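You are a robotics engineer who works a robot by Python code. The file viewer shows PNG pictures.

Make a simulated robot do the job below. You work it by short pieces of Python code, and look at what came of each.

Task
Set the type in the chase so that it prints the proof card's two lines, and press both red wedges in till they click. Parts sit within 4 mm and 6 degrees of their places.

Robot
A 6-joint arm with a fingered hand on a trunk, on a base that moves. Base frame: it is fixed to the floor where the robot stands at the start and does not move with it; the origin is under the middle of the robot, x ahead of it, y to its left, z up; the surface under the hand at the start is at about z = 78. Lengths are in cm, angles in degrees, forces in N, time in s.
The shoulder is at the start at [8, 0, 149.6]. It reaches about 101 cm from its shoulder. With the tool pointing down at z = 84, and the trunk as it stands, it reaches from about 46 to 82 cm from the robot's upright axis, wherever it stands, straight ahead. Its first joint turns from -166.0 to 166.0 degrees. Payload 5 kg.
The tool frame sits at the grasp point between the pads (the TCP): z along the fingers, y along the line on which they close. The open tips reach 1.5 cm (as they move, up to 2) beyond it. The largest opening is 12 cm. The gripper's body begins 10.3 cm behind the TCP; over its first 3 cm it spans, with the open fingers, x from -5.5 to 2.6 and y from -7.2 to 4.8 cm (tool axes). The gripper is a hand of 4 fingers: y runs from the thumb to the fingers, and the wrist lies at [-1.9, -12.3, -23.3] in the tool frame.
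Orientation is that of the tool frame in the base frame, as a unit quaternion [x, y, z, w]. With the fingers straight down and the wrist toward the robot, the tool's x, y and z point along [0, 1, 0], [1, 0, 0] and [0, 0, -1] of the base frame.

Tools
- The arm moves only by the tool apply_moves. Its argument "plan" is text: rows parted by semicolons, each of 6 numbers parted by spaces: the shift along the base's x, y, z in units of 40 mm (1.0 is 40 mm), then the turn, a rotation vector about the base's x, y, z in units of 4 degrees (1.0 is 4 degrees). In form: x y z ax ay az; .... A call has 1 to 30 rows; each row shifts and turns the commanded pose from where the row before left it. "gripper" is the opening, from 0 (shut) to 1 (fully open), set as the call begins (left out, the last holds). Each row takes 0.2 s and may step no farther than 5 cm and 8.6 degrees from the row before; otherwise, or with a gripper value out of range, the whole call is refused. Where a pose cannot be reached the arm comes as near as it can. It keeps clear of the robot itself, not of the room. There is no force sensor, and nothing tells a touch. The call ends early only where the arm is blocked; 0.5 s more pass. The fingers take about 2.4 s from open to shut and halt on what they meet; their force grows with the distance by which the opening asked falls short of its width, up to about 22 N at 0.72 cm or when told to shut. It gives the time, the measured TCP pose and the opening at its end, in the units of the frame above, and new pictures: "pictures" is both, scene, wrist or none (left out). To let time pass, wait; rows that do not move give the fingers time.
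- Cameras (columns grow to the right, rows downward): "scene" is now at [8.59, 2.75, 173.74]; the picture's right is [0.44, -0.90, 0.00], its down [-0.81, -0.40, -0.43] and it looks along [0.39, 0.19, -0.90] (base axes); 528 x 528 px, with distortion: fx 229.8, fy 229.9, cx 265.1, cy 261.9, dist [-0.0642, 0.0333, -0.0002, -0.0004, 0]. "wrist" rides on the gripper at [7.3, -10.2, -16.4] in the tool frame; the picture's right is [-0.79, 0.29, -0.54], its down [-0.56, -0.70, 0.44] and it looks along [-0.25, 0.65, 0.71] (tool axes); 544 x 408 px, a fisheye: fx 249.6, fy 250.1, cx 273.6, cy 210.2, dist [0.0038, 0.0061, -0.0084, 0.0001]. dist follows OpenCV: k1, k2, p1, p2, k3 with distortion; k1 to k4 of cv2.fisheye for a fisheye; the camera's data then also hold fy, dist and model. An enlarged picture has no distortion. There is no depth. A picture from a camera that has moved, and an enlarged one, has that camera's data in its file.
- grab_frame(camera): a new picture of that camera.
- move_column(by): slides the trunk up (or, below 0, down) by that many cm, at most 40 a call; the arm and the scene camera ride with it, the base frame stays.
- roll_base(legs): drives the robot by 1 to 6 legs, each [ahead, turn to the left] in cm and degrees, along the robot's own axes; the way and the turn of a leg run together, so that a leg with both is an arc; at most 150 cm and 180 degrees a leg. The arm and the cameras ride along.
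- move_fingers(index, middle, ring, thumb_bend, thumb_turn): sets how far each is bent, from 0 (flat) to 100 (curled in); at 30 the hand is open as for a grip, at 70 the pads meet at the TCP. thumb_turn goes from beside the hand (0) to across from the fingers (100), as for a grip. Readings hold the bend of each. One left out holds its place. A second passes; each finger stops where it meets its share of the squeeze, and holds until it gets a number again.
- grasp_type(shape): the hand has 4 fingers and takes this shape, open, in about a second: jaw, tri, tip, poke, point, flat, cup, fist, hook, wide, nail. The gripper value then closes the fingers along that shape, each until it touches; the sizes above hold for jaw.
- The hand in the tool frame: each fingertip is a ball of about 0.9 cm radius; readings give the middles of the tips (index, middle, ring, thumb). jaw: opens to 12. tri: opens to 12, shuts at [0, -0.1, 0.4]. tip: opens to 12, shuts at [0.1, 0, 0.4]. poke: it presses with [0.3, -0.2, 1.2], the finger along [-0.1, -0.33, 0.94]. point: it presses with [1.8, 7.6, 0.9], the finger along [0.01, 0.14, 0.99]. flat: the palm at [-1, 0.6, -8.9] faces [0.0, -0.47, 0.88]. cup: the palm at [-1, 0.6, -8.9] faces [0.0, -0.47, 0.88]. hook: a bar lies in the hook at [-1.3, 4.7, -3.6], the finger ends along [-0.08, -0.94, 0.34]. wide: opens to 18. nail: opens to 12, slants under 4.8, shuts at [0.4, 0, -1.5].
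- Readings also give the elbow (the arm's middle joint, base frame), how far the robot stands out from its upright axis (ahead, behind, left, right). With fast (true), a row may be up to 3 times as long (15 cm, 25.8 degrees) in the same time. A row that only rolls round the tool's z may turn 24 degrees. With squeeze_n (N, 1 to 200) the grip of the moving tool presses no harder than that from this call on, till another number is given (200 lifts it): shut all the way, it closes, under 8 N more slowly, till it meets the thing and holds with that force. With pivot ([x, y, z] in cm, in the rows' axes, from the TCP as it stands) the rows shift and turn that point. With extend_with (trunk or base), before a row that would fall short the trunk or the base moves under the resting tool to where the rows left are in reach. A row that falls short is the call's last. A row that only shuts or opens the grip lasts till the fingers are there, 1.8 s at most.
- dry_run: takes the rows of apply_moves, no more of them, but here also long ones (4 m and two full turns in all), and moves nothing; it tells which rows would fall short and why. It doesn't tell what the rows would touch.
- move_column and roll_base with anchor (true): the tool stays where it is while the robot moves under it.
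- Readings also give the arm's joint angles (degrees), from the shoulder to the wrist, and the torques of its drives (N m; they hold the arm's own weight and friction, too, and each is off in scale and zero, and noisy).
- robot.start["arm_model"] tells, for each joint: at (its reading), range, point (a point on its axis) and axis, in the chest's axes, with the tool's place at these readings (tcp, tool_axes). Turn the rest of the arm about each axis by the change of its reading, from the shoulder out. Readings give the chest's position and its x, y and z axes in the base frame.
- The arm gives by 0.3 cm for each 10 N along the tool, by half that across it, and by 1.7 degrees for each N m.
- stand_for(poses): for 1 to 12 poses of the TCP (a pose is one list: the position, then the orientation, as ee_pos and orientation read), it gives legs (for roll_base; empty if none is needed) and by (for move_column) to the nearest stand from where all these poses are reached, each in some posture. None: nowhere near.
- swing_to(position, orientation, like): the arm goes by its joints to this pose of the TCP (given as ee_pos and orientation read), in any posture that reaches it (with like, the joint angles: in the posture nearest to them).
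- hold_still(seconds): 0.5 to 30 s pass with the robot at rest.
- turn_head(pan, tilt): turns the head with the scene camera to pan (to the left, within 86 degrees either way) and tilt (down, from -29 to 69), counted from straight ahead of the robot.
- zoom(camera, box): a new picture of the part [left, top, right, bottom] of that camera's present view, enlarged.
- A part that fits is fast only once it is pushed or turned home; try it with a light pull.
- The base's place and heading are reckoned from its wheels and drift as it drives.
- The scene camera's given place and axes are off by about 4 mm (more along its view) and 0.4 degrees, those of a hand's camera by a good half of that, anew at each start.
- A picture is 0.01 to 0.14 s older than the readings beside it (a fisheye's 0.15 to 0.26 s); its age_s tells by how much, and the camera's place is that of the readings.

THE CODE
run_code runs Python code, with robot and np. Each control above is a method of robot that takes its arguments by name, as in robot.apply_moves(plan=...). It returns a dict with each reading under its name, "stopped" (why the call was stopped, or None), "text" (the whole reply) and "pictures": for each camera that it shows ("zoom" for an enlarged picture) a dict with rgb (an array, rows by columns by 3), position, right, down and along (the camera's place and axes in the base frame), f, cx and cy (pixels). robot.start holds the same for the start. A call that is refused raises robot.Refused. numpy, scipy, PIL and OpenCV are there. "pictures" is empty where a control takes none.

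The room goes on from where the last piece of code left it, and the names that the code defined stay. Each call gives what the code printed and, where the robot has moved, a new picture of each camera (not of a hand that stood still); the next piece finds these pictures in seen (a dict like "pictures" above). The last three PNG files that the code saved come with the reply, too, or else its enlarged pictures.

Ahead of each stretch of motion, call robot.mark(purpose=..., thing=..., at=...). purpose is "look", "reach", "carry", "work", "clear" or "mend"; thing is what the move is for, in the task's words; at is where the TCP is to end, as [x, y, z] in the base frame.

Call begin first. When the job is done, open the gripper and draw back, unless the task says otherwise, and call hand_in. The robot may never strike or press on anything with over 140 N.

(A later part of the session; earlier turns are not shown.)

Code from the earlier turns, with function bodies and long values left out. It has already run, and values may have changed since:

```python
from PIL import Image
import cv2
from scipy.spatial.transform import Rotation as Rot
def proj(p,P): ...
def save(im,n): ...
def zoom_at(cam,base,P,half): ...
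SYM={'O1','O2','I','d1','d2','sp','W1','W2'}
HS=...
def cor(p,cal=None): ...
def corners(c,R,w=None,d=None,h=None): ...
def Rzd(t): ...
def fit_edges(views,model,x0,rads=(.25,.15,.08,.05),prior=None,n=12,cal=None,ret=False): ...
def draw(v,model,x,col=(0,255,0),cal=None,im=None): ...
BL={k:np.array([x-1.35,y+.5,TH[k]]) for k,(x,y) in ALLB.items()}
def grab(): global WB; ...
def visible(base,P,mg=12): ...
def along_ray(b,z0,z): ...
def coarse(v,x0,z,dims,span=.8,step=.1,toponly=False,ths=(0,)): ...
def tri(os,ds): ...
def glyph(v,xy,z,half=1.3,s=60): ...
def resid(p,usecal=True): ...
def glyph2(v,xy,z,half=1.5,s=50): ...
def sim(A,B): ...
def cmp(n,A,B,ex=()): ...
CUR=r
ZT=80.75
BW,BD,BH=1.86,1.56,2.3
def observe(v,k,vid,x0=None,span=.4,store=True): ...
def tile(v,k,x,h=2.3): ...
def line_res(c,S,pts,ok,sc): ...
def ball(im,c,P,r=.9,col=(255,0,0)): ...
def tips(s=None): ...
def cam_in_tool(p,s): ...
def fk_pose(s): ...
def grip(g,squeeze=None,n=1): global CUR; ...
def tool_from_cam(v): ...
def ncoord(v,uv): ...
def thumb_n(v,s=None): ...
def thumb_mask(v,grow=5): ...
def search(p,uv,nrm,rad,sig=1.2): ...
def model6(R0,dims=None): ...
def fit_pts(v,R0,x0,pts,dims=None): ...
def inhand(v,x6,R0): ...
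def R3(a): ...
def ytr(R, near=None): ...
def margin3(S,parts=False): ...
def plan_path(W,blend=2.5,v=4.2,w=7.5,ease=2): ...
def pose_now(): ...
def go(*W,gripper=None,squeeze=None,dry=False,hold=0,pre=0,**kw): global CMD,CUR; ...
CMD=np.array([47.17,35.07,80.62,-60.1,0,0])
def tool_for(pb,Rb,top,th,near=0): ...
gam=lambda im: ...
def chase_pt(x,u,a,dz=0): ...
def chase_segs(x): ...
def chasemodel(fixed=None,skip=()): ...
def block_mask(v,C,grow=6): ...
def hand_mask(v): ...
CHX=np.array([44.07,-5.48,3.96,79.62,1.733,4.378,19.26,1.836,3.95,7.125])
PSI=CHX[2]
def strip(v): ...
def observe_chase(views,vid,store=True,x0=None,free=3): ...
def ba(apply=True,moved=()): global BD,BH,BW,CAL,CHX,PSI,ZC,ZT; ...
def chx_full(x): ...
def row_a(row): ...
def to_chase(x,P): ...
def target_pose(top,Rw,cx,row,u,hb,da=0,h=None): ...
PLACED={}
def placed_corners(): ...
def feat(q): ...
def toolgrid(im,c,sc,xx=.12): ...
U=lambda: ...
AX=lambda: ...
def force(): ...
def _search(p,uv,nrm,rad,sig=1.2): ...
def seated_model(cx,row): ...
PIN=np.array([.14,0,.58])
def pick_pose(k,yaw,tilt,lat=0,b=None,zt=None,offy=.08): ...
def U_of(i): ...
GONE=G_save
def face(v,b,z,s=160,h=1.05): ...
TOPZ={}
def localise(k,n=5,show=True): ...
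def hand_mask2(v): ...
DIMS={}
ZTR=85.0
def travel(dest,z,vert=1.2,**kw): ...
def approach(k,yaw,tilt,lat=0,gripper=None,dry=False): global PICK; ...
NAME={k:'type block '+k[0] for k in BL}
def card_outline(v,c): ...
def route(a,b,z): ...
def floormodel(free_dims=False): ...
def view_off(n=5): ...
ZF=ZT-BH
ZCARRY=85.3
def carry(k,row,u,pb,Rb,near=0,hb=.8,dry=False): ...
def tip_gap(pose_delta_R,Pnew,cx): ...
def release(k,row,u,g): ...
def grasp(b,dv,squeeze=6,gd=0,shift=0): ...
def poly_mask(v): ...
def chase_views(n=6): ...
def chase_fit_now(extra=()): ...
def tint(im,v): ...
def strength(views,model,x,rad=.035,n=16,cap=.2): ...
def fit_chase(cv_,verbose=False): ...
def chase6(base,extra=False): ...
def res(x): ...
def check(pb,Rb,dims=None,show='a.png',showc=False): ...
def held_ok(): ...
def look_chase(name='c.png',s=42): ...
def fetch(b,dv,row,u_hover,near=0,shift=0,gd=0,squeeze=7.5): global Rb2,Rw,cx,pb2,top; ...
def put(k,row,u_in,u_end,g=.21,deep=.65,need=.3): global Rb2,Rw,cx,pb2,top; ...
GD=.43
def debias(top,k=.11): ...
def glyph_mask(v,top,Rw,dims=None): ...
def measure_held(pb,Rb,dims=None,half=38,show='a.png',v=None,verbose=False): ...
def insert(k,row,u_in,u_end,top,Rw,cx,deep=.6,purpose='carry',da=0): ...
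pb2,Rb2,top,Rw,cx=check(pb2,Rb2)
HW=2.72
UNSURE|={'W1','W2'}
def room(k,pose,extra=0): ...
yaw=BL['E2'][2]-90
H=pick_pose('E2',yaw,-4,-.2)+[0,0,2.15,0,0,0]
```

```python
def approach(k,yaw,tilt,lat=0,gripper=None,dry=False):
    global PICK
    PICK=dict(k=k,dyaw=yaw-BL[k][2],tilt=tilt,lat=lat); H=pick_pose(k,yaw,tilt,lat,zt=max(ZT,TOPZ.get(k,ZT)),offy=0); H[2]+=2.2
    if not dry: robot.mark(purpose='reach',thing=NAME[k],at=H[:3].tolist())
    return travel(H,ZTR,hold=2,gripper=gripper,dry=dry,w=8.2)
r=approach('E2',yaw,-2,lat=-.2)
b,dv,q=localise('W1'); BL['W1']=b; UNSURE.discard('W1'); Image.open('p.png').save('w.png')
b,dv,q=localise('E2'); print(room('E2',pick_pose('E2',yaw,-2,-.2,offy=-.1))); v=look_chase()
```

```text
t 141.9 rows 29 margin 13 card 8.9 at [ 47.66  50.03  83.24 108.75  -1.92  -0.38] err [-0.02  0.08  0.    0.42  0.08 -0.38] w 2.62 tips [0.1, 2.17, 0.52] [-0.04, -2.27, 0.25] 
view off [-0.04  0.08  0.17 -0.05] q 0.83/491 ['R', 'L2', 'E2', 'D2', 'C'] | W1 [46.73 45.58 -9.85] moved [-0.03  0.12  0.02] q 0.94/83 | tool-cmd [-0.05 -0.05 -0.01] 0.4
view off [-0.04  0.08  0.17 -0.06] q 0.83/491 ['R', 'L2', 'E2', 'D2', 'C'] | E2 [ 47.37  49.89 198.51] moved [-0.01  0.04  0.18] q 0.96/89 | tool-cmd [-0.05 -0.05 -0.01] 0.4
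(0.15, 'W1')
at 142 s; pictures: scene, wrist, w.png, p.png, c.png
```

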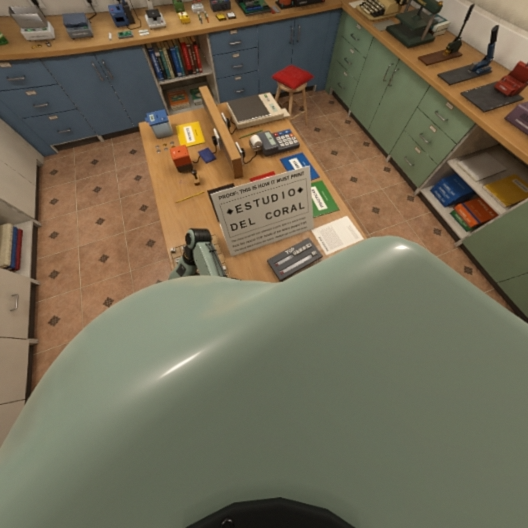

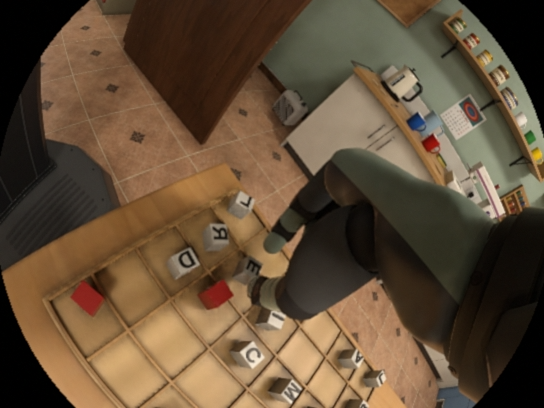

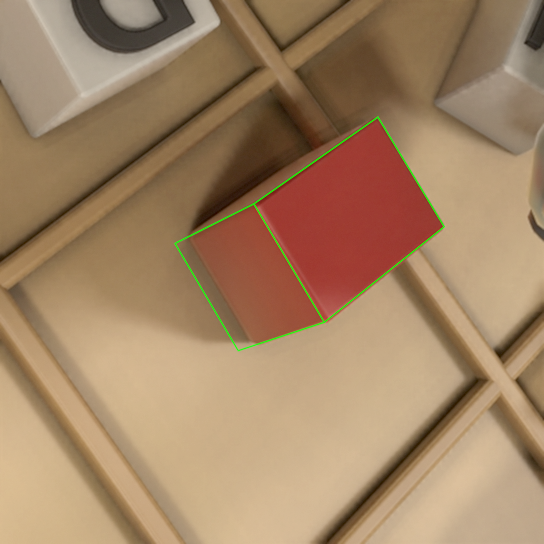

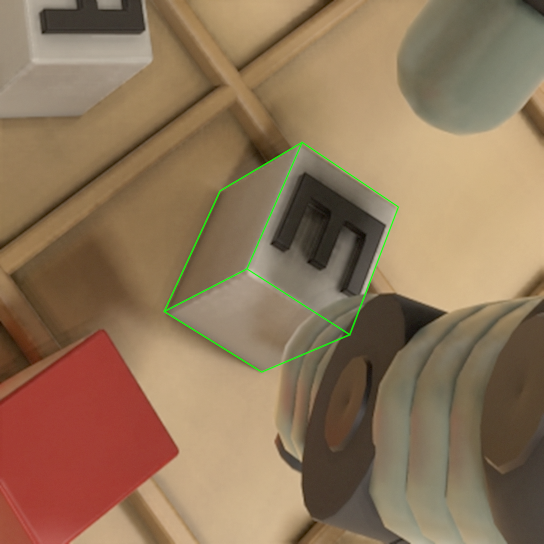

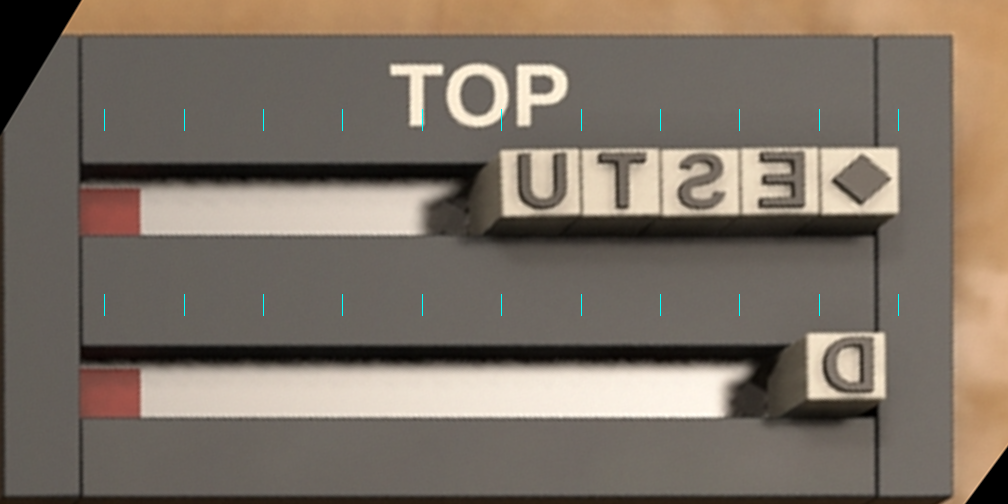

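```python
PLACED['D1']=(1,1.37)
def carry(k,row,u,pb,Rb,near=0,hb=.8,dry=False):
    h=DIMS.get(k,(0,0,BH))[2]; best=None
    for fl in ((0,180) if k in SYM else (0,)):
        H=tool_for(pb,Rb,chase_pt(CHX,u,row_a(row)-(.22 if abs(near)>45 else .15),hb+h),PSI+fl,near)
        if best is None or abs(H[3]-near)<abs(best[3]-near): best=H
    H=best; assert abs(H[3]-near)<25,H
    if not dry: robot.mark(purpose='carry',thing=NAME[k],at=H[:3].tolist())
    return travel(H,ZCARRY+max(0,h-BH),hold=2,dry=dry,w=8.3)
def fetch(b,dv,row,u_hover,near=0,shift=0,gd=0,squeeze=7.5):
    global pb2,Rb2,top,Rw,cx
    k=PICK['k']; pb,Rb=grasp(b,dv,squeeze,gd,shift); held_ok()
    grab(); pb2,Rb2,top,Rw,hv=measure_held(pb+[.06,0,-.1],Rb,DIMS.get(k),show='p.png')
    assert np.degrees(Rot.from_matrix(Rb2@Rb.T).magnitude())<14
    carry(k,row,u_hover,pb2,Rb2,near,hb=.9); held_ok()
    pb2,Rb2,top,Rw,cx=check(pb2,Rb2,DIMS.get(k),showc=abs(near)>45)
uE=1.37+4.75
fetch(b,dv,1,uE,near=-86,shift=-.12)
```

```text
t 142.9 rows 3 margin 15 card 13.3 at [ 47.78  50.16  81.01 108.52  -1.92  -0.38] err [ 0.11 -0.03 -0.04  0.01  0.08 -0.38] w 2.62 tips [0.1, 2.17, 0.52] [-0.04, -2.27, 0.25] 
t 144.4 at [ 47.76  50.17  81.05 108.52  -1.92  -0.38] w 1.34 tips [0.21, 1.38, 0.5] [-0.17, -1.97, 0.34] 
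held: in tool [ 0.5  -0.28 -0.1 ] change [ 0.11  0.02 -0.14] [ 2.1 -1.  -2.1] q 0.96/135 s 47 off -0.01 | top [47.24 49.7  81.09] up [-1.5  1.4] th -159.4
t 150.4 rows 29 margin 13 card 10.8 at [ 38.68   0.    82.93 -87.95  -0.61  -2.28] err [ 0.13 -0.02 -0.02  0.01  0.34 -0.1 ] w 1.38 tips [0.21, 1.38, 0.5] [0.05, -1.87, 0.33] 
held: in tool [ 0.47 -0.27  0.06] change [-0.03  0.01  0.17] [-2.1 -1.6 -1.8] q 0.92/132 s 49 off 0.00 | top [39.24  0.37 82.85] up [1.3 2.1] th 5.9
chase [-0.05 -0.   -0.33  0.19] q 0.87/378 foot u 6.05 a -0.05 z 0.53 a range -0.87 0.77 tool z-cmd -0.21
at 150 s; pictures: scene, wrist, p.png, a.png, b.png
```

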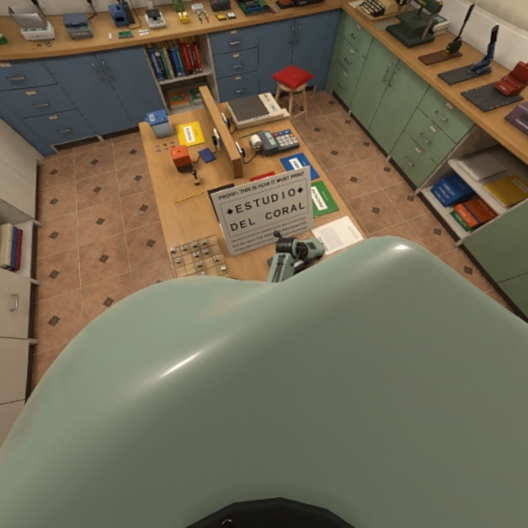

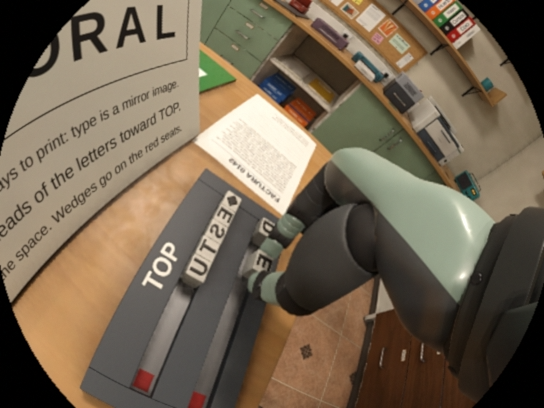

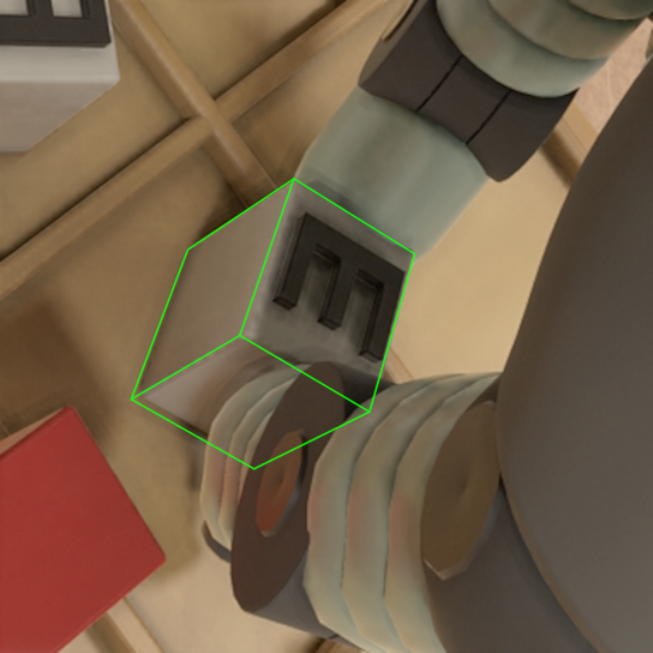

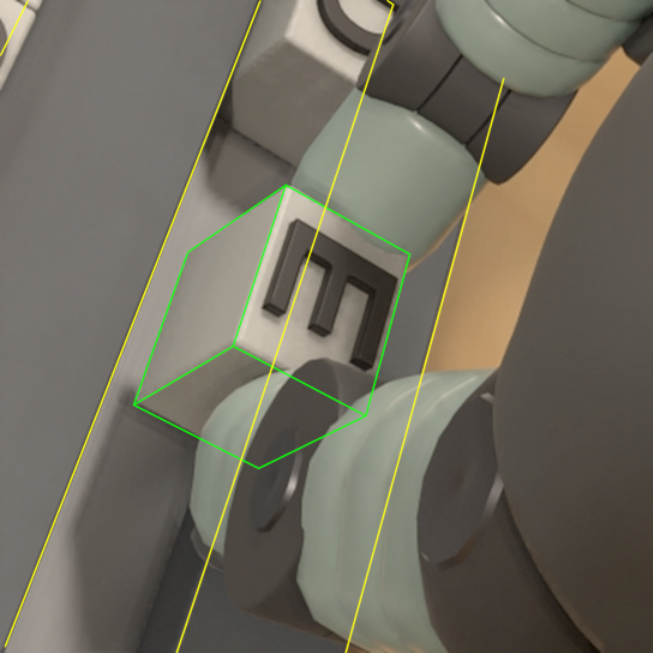

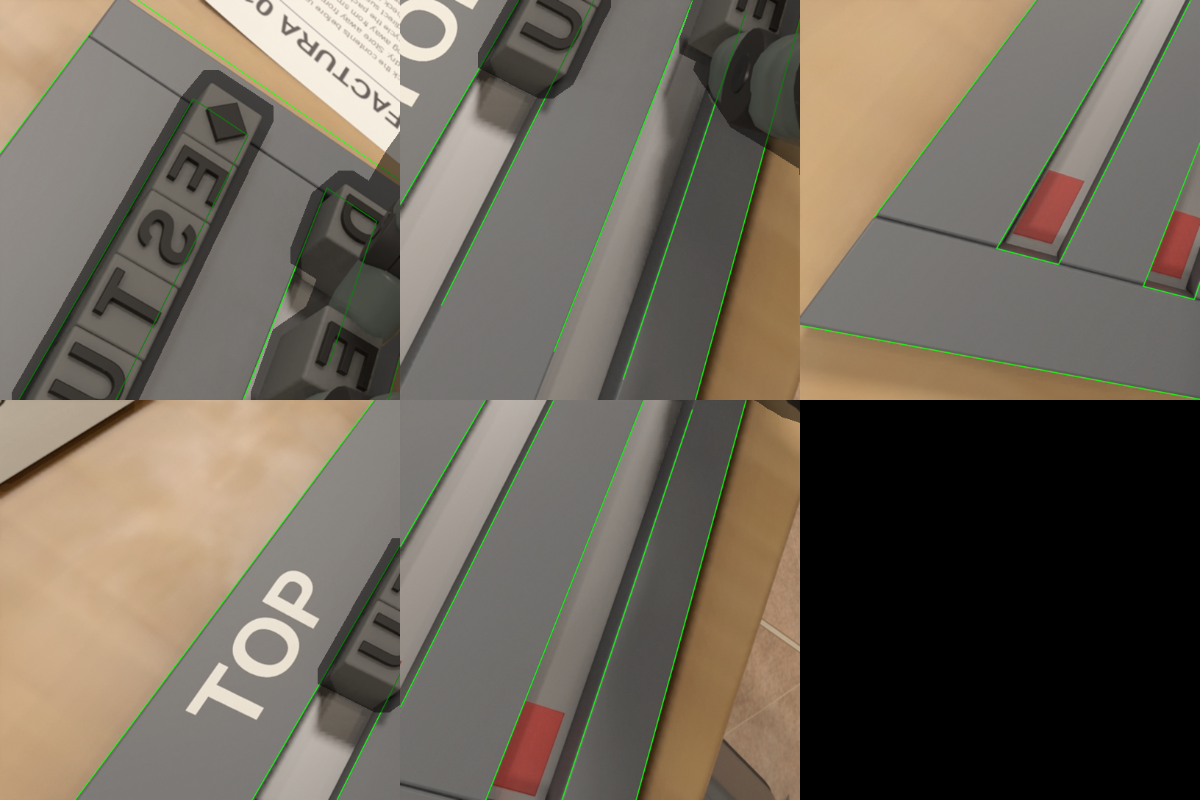

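```python
def put(k,row,u_in,u_end,g=.21,deep=.65,da=0):
    global pb2,Rb2,top,Rw,cx
    dims=DIMS.get(k); insert(k,row,u_in,u_end,top,Rw,cx,deep,da=da); pb0,Rb0=pb2,Rb2
    pb2,Rb2,top,Rw,cx=check(pb2,Rb2,dims); P,R=tool_from_cam(WB)
    F=to_chase(cx,corners(P+R@pb0,R@Rb0,*(dims or (None,)*3))[4:]); ch=np.degrees(Rot.from_matrix(Rb2@Rb0.T).magnitude()); print('foot if unmoved',np.round(F.mean(0),2),'turn %.1f'%ch)
    assert F[:,2].max()<-.2 and force()[0]<3 and ch<4.5 and pb2[2]-pb0[2]>-.16,'not in'
    release(k,row,F[:,0].mean(),g)
put('E2',1,uE,uE,da=-.04)
print(room('L1',pick_pose('L1',BL['L1'][2],0,offy=0)))
r=approach('L1',BL['L1'][2],0)
b,dv,q=localise('L1'); v=look_chase()
```

```text
depth 0.54 tip gap 0.14
t 152.0 rows 6 margin 39 card 12.5 at [ 38.61   0.02  81.61 -89.88   0.34  -0.23] err [ 0.14  0.04 -0.25  0.17 -0.08 -0.14] w 1.38 tips [0.21, 1.38, 0.5] [0.05, -1.87, 0.33] 
force [-0.4 -2.1]
held: in tool [ 0.47 -0.27  0.06] change [ 0.    0.   -0.01] [1.9 0.1 0.3] q 0.98/130 s 55 off 0.01 | top [39.16  0.36 81.73] up [ 0.2 -1.9] th 3.8
chase [-0.04  0.03 -0.06  0.09] q 0.85/391 foot u 6.20 a -0.06 z -0.50 a range -0.85 0.73 tool z-cmd -0.17
foot if unmoved [ 6.12 -4.46 -0.51] turn 2.0
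t 153.5 at [ 38.62  -0.    81.64 -89.88   0.46  -0.12] w 2.45 tips [0.04, 2.18, 0.53] [-0.02, -2.31, 0.33] 
(1.3, 'A')
t 157.7 rows 20 margin 18 card 5.5 at [ 69.96  52.11  83.3  -24.24   0.16   0.03] err [ 0.28 -0.01  0.07  0.03  0.16  0.03] w 2.43 tips [0.04, 2.18, 0.53] [-0.02, -2.31, 0.33] 
view off [ 0.03 -0.04 -0.01 -0.15] q 0.66/315 ['L1', 'A', 'G', 'd1'] | L1 [ 69.75  52.24 -25.05] moved [ 0.01 -0.01 -0.78] q 0.82/76 | tool-cmd [0.25 0.2  0.02] 0.1
at 158 s; pictures: scene, wrist, a.png, p.png, c.png
```

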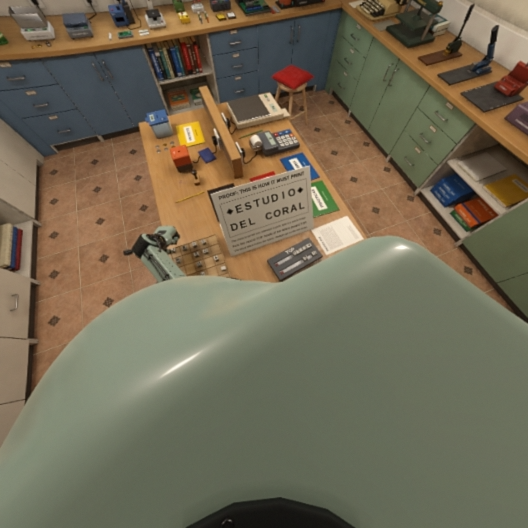

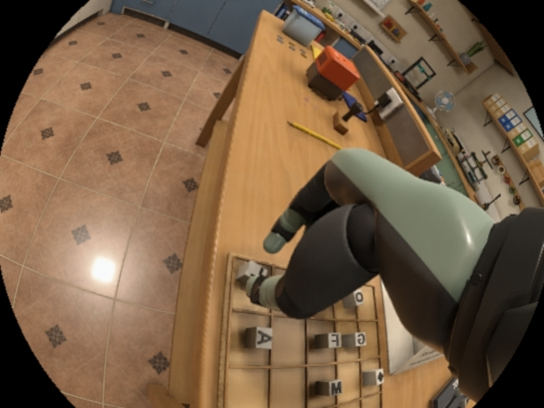

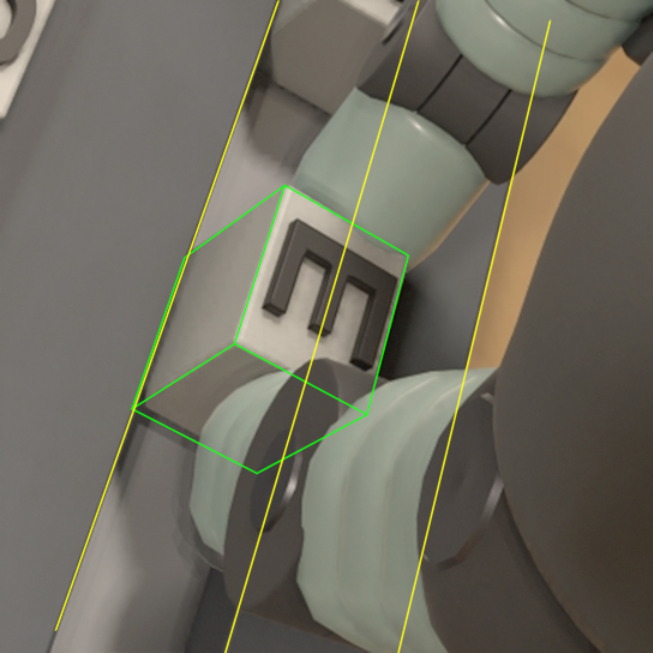

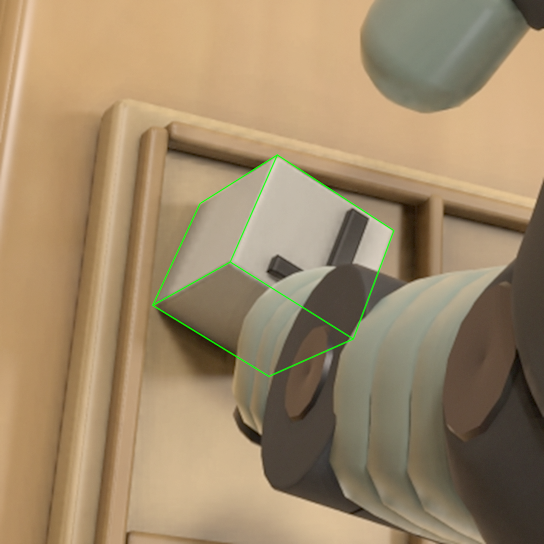

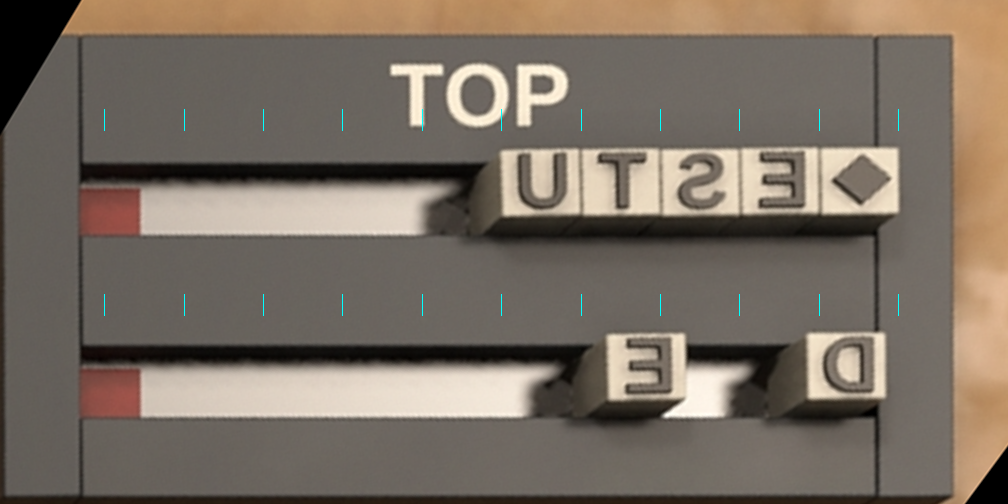

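```python
PLACED['E2']=(1,6.11)
fetch(b,dv,1,6.11+1.87+.55)
```

```text
t 158.7 rows 3 margin 24 card 17.7 at [ 69.64  51.87  81.09 -24.81   0.19  -0.12] err [ 0.13 -0.02  0.07  0.24  0.19 -0.12] w 2.43 tips [0.04, 2.18, 0.53] [-0.02, -2.31, 0.33] 
t 159.8 at [ 69.8   51.97  81.03 -24.91   0.19  -0.12] w 1.22 tips [0.23, 1.45, 0.54] [0.08, -1.73, 0.33] 
held: in tool [ 0.28 -0.14  0.1 ] change [0.08 0.   0.05] [-2.  -1.6 -0.7] q 0.99/125 s 56 off 0.01 | top [69.7  52.14 80.98] up [-1.4  2.3] th -24.1
t 164.0 rows 20 margin 15 card 5.8 at [39.12  2.56 83.13  3.78  2.01  1.88] err [ 0.03  0.11  0.01  0.37  0.42 -0.15] w 1.32 tips [0.24, 1.29, 0.47] [-0.01, -1.58, 0.32] 
held: in tool [ 0.31 -0.12  0.06] change [ 0.03  0.02 -0.05] [ 2.2  0.3 -1.3] q 0.99/122 s 60 off 0.03 | top [39.04  2.92 83.24] up [ 2.2 -0.5] th 5.8
chase [-0.14  0.07  0.06  0.15] q 0.87/351 foot u 8.66 a 0.03 z 0.97 a range -0.78 0.84 tool z-cmd 0.02
at 164 s; pictures: scene, wrist, p.png, a.png
```

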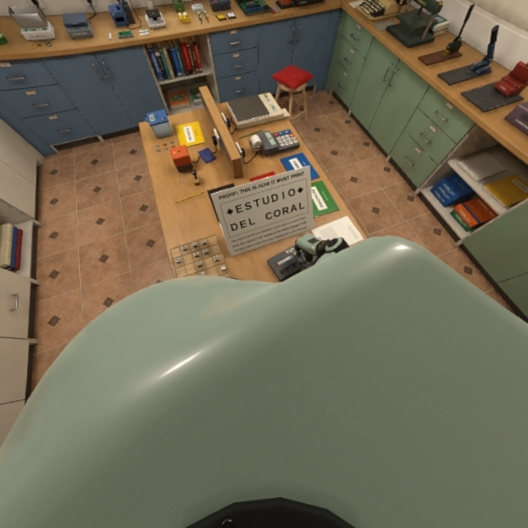

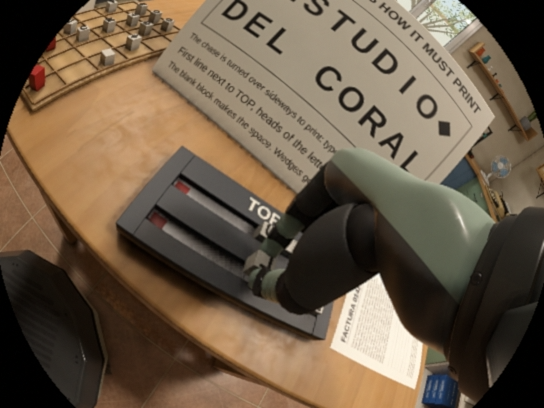

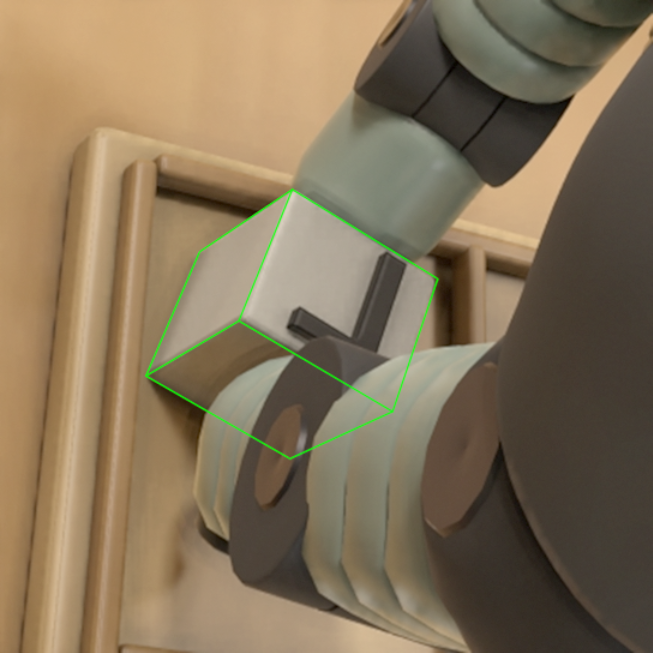

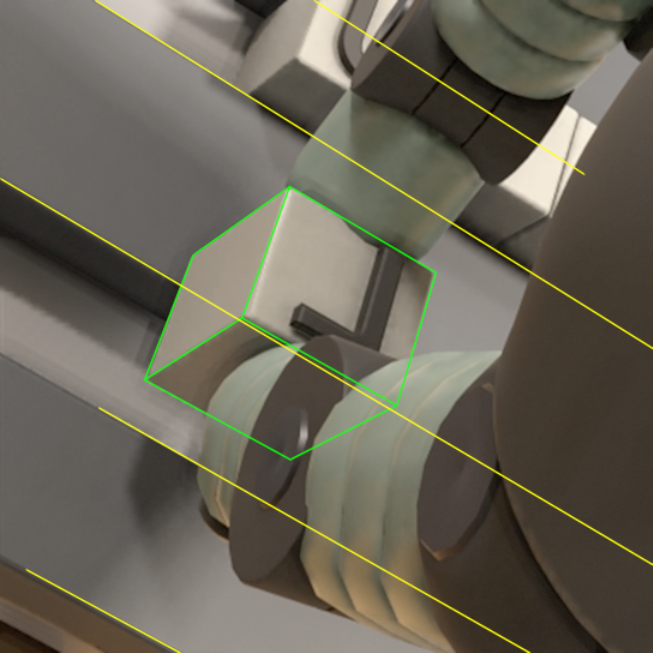

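```python
import inspect
put('L1',1,6.11+1.87+.35,U_of(2),g=.19)
PLACED['E2']=(1,2.96); PLACED['D1']=(1,1.08); print(PLACED)
print(BL)
```

```text
depth 0.54 tip gap 0.14
t 166.7 rows 13 margin 35 card 9.5 at [39.53 -1.46 81.6   1.95  1.21 -0.43] err [ 0.24 -0.07 -0.03  0.1   0.2  -0.33] w 1.32 tips [0.24, 1.29, 0.47] [0.13, -1.74, 0.29] 
force [-1.3 -5.1]
held: in tool [ 0.35 -0.2  -0.02] change [ 0.04 -0.08 -0.07] [0.8 0.7 0.5] q 0.99/116 s 60 off 0.02 | top [39.31 -1.07 81.71] up [ 0.6 -0.4] th 3.7
chase [-0.03 -0.09  0.14  0.07] q 0.92/373 foot u 4.84 a -0.02 z -0.50 a range -0.82 0.77 tool z-cmd -0.01
foot if unmoved [ 4.76 -4.3  -0.57] turn 1.2
t 168.2 at [39.56 -1.5  81.61  1.95  1.05 -0.42] w 2.37 tips [0.19, 1.93, 0.51] [0.08, -2.21, 0.29] 
{'d2': (0, 1.07), 'E1': (0, 2.95), 'S': (0, 4.9), 'T': (0, 6.77), 'U': (0, np.float64(8.634018232565706)), 'D1': (1, 1.08), 'E2': (1, 2.96), 'L1': (1, np.float64(4.764342919541251))}
{'L1': array([ 69.75366211,  52.24388456, -25.05213974]), 'O1': array([ 68.28855912,  42.49809055, -90.13982046]), 'O2': array([ 67.6417942 ,  38.24119793, -83.46458543]), 'A': array([ 63.82743897,  51.78414601, -96.70124267]), 'U': array([62.73673303, 48.13209696, 13.94029686]), 'S': array([ 57.75701145,  47.82818379, 159.19158431]), 'I': array([52.11592131, 48.2665407 , 17.36838312]), 'C': array([  52.37334775,   44.00486707, -101.71240205]), 'E1': array([ 47.7619776 ,  53.53274085, 109.59988548]), 'E2': array([ 47.37034477,  49.88588607, 198.51225659]), 'D1': array([ 47.858763  ,  40.70793147, 158.41331805]), 'd2': array([ 47.15117762,  35.25569978, -59.88330843]), 'L2': array([ 42.17361167,  54.37946923, 115.03440333]), 'R': array([43.09418659, 49.52941031, 53.87542694]), 'D2': array([ 43.02313236,  45.38187459, 169.19613976]), 'W1': array([46.73268873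, 45.5788813 , -9.8529859 ]), 'W2': array([ 40.72,  37.52, -75.6 ]), 'T': array([ 46.40256655,  35.50641993, -81.152543  ]), 'd1': array([57.11380904, 35.86384659, 88.26305321]), 'sp': array([ 51.26477584,  34.88032617, -13.92559123]), 'B': array([68.51105651, 47.21371881, -5.45566602]), 'F': array([62.94862269, 43.30732898, -5.7147055 ]), 'G': array([62.54263684, 38.9130223 , -5.47153056]), 'M': array([57.77789349, 43.78276031, -5.61605511]), 'P': array([53.40430115, 53.02819686, -5.12510351])}
at 168 s; pictures: scene, wrist, a.png
```

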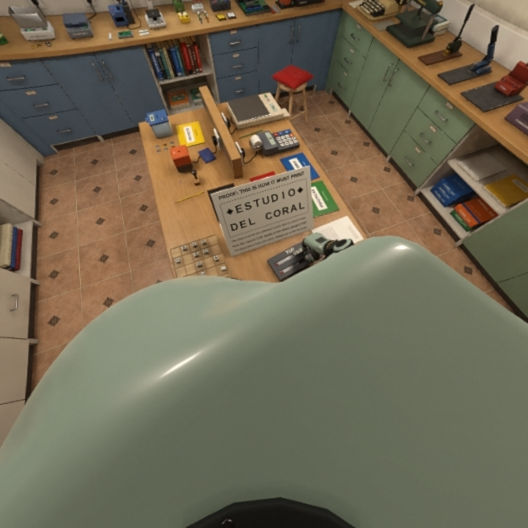

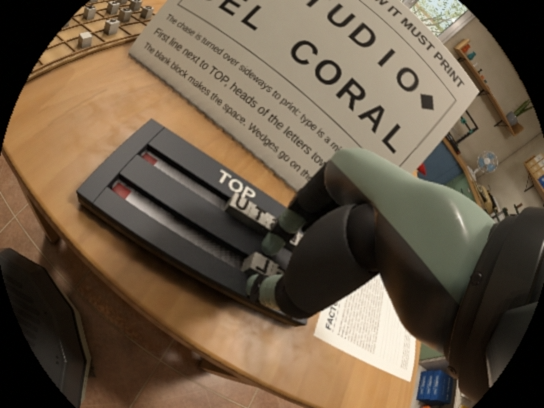

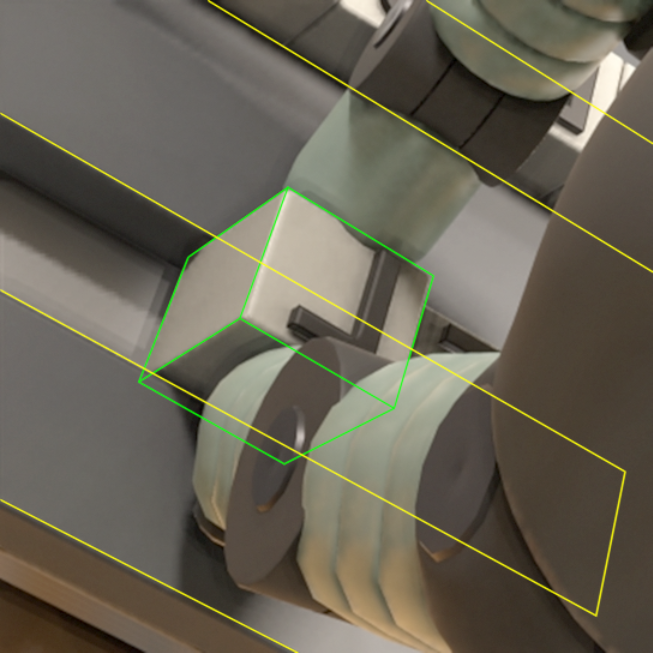

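```python
print(DIMS,TOPZ,GD,PIN,SYM,UNSURE)
for t in (10,5,0,-5,-10):
    p=pick_pose('sp',-13.9,t,zt=TOPZ['sp']); print(t,np.round(p,2),room('sp',p), room('sp',p,.3))
    try: approach('sp',-13.9,t,dry=True)
    except Exception as e: print('ERR',e)
```

```text
{'sp': (np.float64(1.8686146717197796), np.float64(1.5719231461284502), np.float64(1.7013063930201562)), 'W1': (np.float64(1.8685727748656422), np.float64(1.5712559300340985), 2.72), 'W2': (np.float64(1.8685727748656422), np.float64(1.5712559300340985), 2.72)} {'sp': np.float64(80.37976558584427), 'W1': np.float64(81.39976558584426), 'W2': np.float64(81.39976558584426)} 0.43 [0.14 0.   0.58] {'d2', 'W1', 'O1', 'd1', 'sp', 'W2', 'I', 'O2'} {'W2'}
10 [ 51.13  34.67  80.5  -13.9   10.     0.  ] (1.39, 'd1') (1.15, 'd1')
rows 14 margin 14 card 5.3 every row is in reach
5 [ 51.14  34.72  80.52 -13.9    5.     0.  ] (1.33, 'd1') (1.09, 'd1')
rows 14 margin 13 card 5.4 every row is in reach
0 [ 51.15  34.76  80.53 -13.9    0.     0.  ] (1.27, 'd1') (1.02, 'd1')
rows 14 margin 12 card 5.5 every row is in reach
-5 [ 51.17  34.81  80.54 -13.9   -5.     0.  ] (1.22, 'd1') (0.96, 'd1')
rows 14 margin 11 card 5.5 every row is in reach
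-10 [ 51.18  34.86  80.55 -13.9  -10.     0.  ] (1.16, 'd1') (0.91, 'd1')
rows 14 margin 10 card 5.6 every row is in reach
at 168 s; pictures: scene, wrist
```

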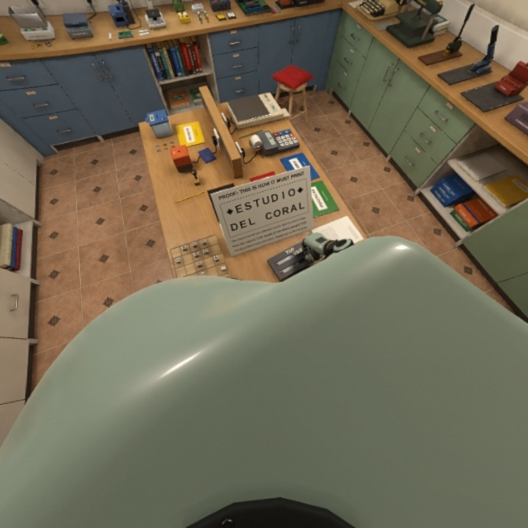

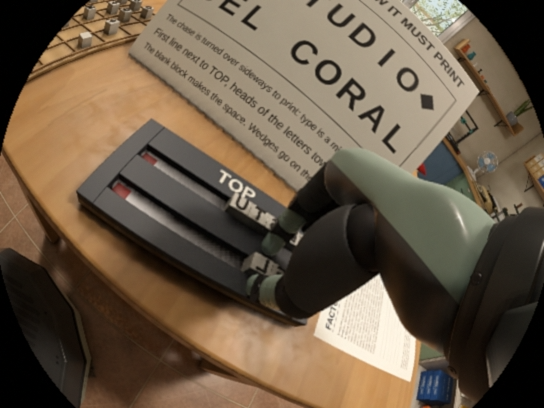

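```python
approach('sp',-13.9,0,gripper=.21)
b,dv,q=localise('sp'); look_chase()
```

```text
t 171.2 rows 14 margin 12 card 5.5 at [ 51.47  34.84  83.28 -13.65   0.16   0.02] err [0.24 0.1  0.05 0.25 0.16 0.02] w 2.49 tips [0.06, 2.15, 0.44] [0.0, -2.13, 0.26] 
view off [0.07 0.06 0.09 0.09] q 0.88/437 ['d1', 'G', 'M', 'C', 'F'] | sp [ 51.25  34.81 -14.32] moved [-0.02 -0.07 -0.4 ] q 0.92/74 | tool-cmd [0.29 0.06 0.03] 0.4
at 171 s; pictures: scene, wrist, p.png, c.png
```

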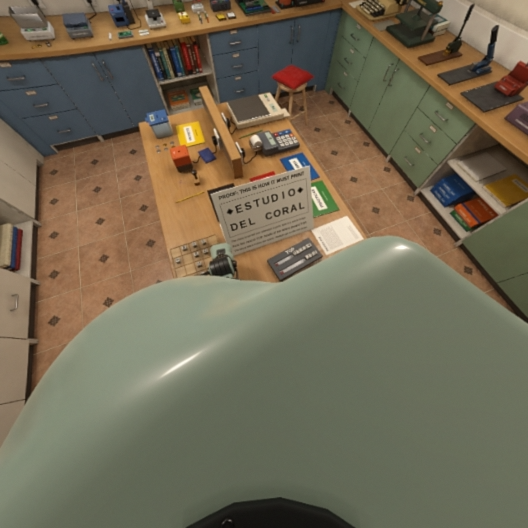

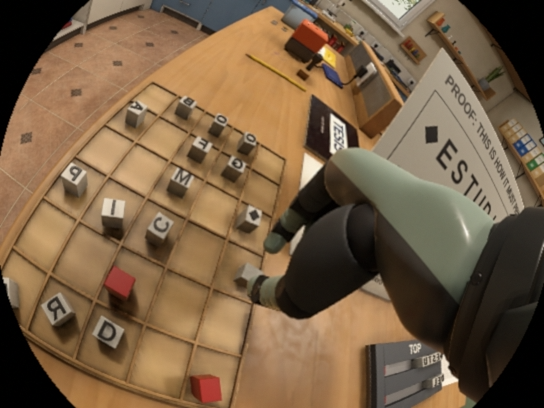

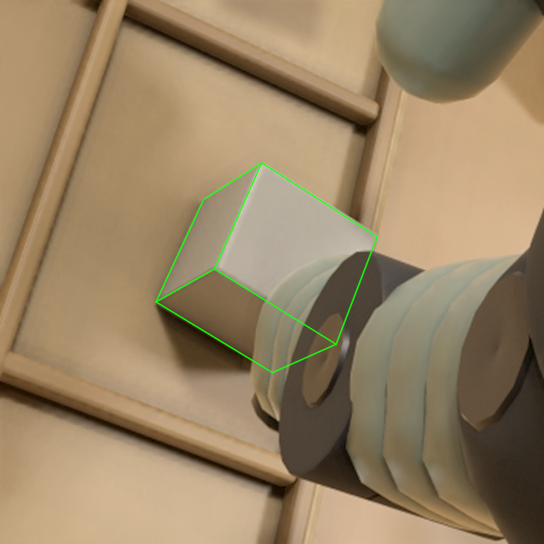

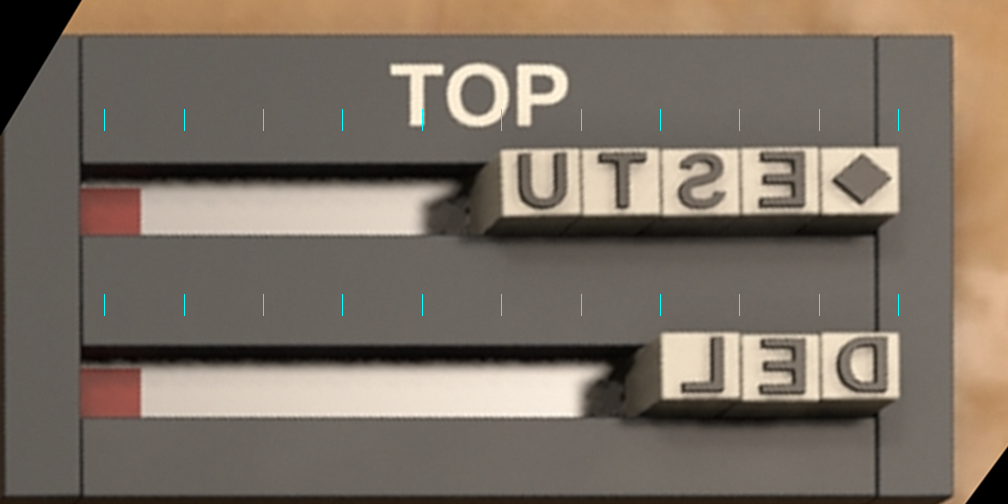

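```python
v=zoom_at('wrist',WB,[*BL['sp'][:2],80],35)
def bp(v,uv,z):
    d=np.array(v['right'])*(uv[0]-v['cx'])/v['f']+np.array(v['down'])*(uv[1]-v['cy'])/v['f']+np.array(v['along'])
    p=np.array(v['position']); return p+d*(z-p[2])/d[2]
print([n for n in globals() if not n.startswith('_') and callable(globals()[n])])
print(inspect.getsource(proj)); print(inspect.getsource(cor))
vv=cor(v)
for z in (78.9,79.1):
  for uv in ((10,362),(270,462),(130,8),(365,105),(385,120),(370,225)):
    X=bp(vv,uv,z); print(z,uv,np.round(X,2),np.round((X-[b[0]+.07,b[1]+.06,0])@Rzd(b[2]),2))
```

```text
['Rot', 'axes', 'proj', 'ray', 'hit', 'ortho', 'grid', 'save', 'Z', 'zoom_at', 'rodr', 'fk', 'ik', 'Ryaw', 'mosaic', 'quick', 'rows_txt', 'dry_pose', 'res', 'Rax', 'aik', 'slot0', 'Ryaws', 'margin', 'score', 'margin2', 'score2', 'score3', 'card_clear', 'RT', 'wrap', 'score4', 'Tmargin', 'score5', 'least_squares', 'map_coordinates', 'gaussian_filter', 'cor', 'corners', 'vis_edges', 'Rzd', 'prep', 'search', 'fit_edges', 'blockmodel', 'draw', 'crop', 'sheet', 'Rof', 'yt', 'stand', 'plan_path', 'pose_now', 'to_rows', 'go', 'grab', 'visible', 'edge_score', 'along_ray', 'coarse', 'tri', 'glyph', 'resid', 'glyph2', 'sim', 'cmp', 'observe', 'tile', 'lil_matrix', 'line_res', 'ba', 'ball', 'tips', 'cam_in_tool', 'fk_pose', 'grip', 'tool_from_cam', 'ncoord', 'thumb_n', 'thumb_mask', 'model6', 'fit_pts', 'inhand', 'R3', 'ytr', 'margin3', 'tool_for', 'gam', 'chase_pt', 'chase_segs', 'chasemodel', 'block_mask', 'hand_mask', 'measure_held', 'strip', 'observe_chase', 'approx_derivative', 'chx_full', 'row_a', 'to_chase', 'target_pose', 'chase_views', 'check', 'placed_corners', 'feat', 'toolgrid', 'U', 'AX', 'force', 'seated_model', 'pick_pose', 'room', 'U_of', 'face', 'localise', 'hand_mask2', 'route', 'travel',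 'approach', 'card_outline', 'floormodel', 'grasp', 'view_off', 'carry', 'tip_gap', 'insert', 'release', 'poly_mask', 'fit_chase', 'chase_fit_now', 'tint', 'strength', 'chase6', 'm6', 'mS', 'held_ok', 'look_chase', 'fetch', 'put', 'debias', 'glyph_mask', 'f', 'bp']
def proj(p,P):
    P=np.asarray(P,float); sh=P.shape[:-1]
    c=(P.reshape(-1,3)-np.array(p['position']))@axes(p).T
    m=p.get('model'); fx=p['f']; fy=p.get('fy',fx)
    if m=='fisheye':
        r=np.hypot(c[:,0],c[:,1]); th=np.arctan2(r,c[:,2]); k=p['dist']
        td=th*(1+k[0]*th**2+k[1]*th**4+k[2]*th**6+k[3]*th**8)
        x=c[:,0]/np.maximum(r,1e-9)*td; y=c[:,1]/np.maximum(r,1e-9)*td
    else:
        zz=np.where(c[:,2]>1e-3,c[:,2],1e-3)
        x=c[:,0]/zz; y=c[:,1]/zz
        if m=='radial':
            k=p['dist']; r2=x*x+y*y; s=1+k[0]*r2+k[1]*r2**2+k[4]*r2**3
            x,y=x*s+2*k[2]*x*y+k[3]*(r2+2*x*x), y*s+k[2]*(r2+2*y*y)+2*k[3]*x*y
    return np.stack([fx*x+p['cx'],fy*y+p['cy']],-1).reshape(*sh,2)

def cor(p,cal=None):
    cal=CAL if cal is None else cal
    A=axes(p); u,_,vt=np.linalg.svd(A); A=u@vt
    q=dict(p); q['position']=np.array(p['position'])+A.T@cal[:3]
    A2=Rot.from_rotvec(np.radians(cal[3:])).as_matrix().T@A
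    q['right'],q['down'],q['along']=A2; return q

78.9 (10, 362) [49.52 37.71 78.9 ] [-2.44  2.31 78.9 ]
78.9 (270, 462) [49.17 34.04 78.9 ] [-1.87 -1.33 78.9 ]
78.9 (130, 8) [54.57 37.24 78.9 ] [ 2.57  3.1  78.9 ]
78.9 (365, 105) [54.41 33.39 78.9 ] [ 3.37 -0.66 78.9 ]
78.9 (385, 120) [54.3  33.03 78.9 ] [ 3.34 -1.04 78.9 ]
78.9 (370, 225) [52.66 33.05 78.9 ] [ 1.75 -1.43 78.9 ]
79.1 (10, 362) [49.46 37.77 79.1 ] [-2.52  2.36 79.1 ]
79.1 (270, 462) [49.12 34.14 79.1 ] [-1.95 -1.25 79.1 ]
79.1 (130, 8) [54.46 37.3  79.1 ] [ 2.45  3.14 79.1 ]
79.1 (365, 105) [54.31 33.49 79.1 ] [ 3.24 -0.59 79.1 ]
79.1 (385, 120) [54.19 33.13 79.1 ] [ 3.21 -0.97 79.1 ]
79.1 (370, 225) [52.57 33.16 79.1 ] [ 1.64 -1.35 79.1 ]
at 171 s; pictures: 751_zoom.png
```

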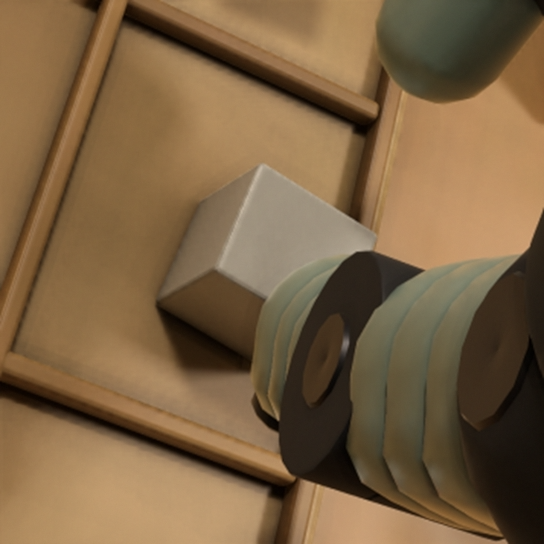

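```python
fetch(b,dv,1,4.8+1.87+.55,gd=.13)
```

```text
t 172.2 rows 3 margin 17 card 4.6 at [ 51.12  34.69  80.5  -14.06   0.34  -0.12] err [ 0.21  0.07 -0.14  0.24  0.34 -0.12] w 2.49 tips [0.06, 2.15, 0.44] [0.0, -2.13, 0.26] 
t 173.5 at [ 51.09  34.65  80.64 -14.06   0.32   0.04] w 1.48 tips [0.18, 1.21, 0.4] [-0.01, -1.82, 0.33] 
held: in tool [ 0.33 -0.31 -0.02] change [ 0.13 -0.01 -0.21] [-0.3 -0.5 -2.8] q 0.99/146 s 74 off 0.01 | top [50.9  35.21 80.64] up [-0.3  0.5] th -11.3
t 176.4 rows 14 margin 12 card 5.1 at [39.66  1.08 82.48  1.62  0.41  0.08] err [ 0.31 -0.02 -0.02  0.21 -0.13 -0.29] w 1.29 tips [0.23, 1.34, 0.52] [0.0, -1.66, 0.35] 
held: in tool [ 0.31 -0.16  0.05] change [-0.02  0.15  0.07] [ 1.1 -0.2  0.1] q 0.98/141 s 79 off -0.00 | top [39.42  1.33 82.45] up [0.8 0.4] th 4.3
chase [-0.04 -0.18 -0.01  0.03] q 0.86/409 foot u 7.26 a 0.26 z 0.79 a range -0.53 1.04 tool z-cmd -0.04
at 176 s; pictures: scene, wrist, p.png, a.png
```

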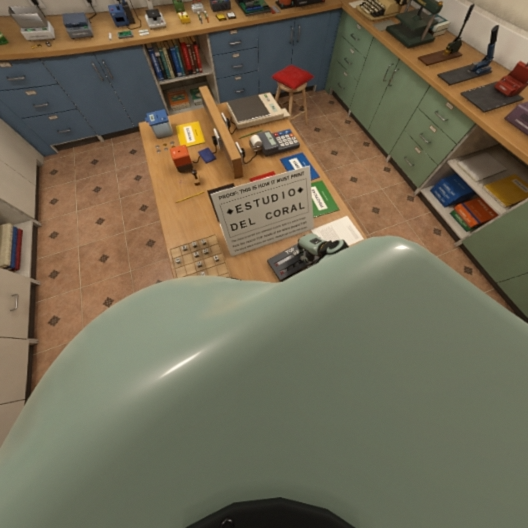

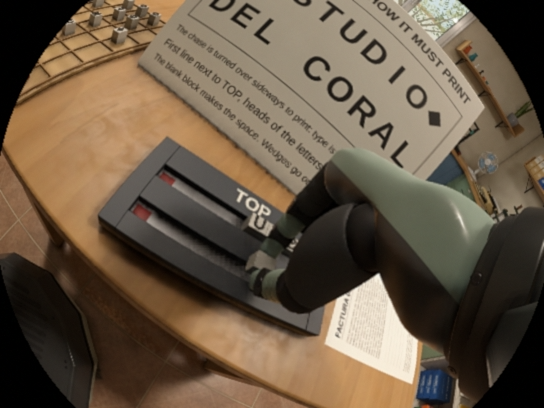

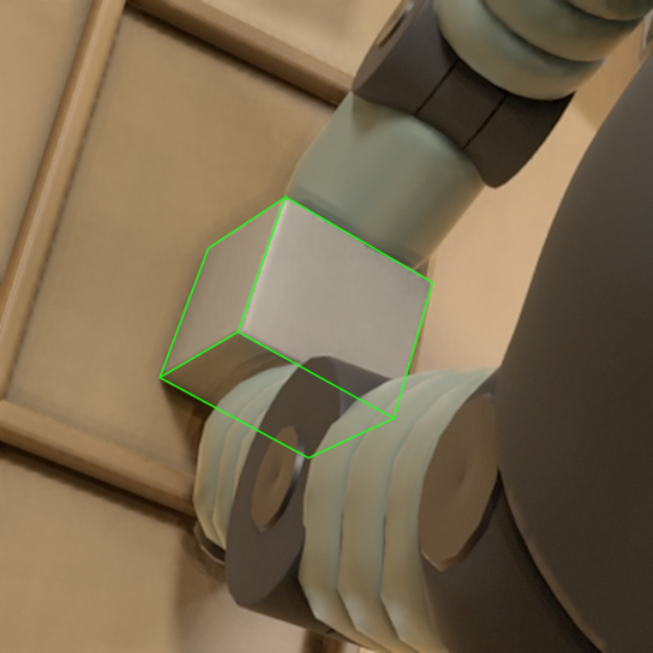

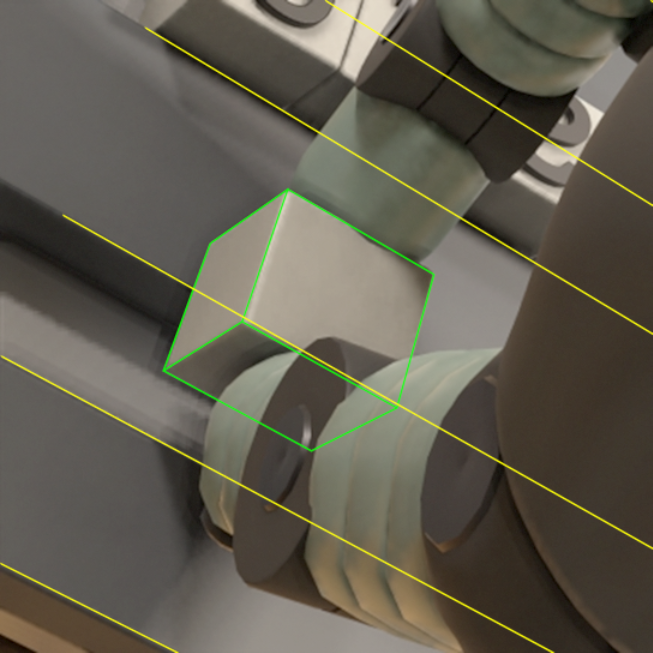

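```python
src=inspect.getsource(insert).replace("purpose='carry',da=0)","purpose='carry',da=0,gap=.14)").replace("max(0,.14-g)","max(0,gap-g)")
exec(src)
insert('sp',1,6.9,6.9,top,Rw,cx,deep=.4,gap=.03)
pb0,Rb0=pb2,Rb2
pb2,Rb2,top,Rw,cx=check(pb2,Rb2,DIMS['sp'],showc=True)
```

```text
depth 0.09 tip gap 0.03
t 177.5 rows 5 margin 35 card 9.9 at [39.42  0.61 81.77  1.3   1.05 -0.74] err [ 0.29 -0.07  0.15  0.06  0.13 -0.27] w 1.29 tips [0.23, 1.34, 0.52] [0.0, -1.66, 0.35] 
force [ 5.2 -2. ]
held: in tool [ 0.31 -0.19 -0.01] change [ 0.   -0.03 -0.05] [-1.4  0.3  0. ] q 1.00/141 s 84 off -0.02 | top [39.17  1.06 81.8 ] up [-1.3 -0.7] th 4.1
chase [-0.06  0.02  0.16  0.04] q 0.89/387 foot u 6.85 a 0.08 z 0.13 a range -0.71 0.87 tool z-cmd 0.12
at 178 s; pictures: scene, wrist, a.png, b.png
```

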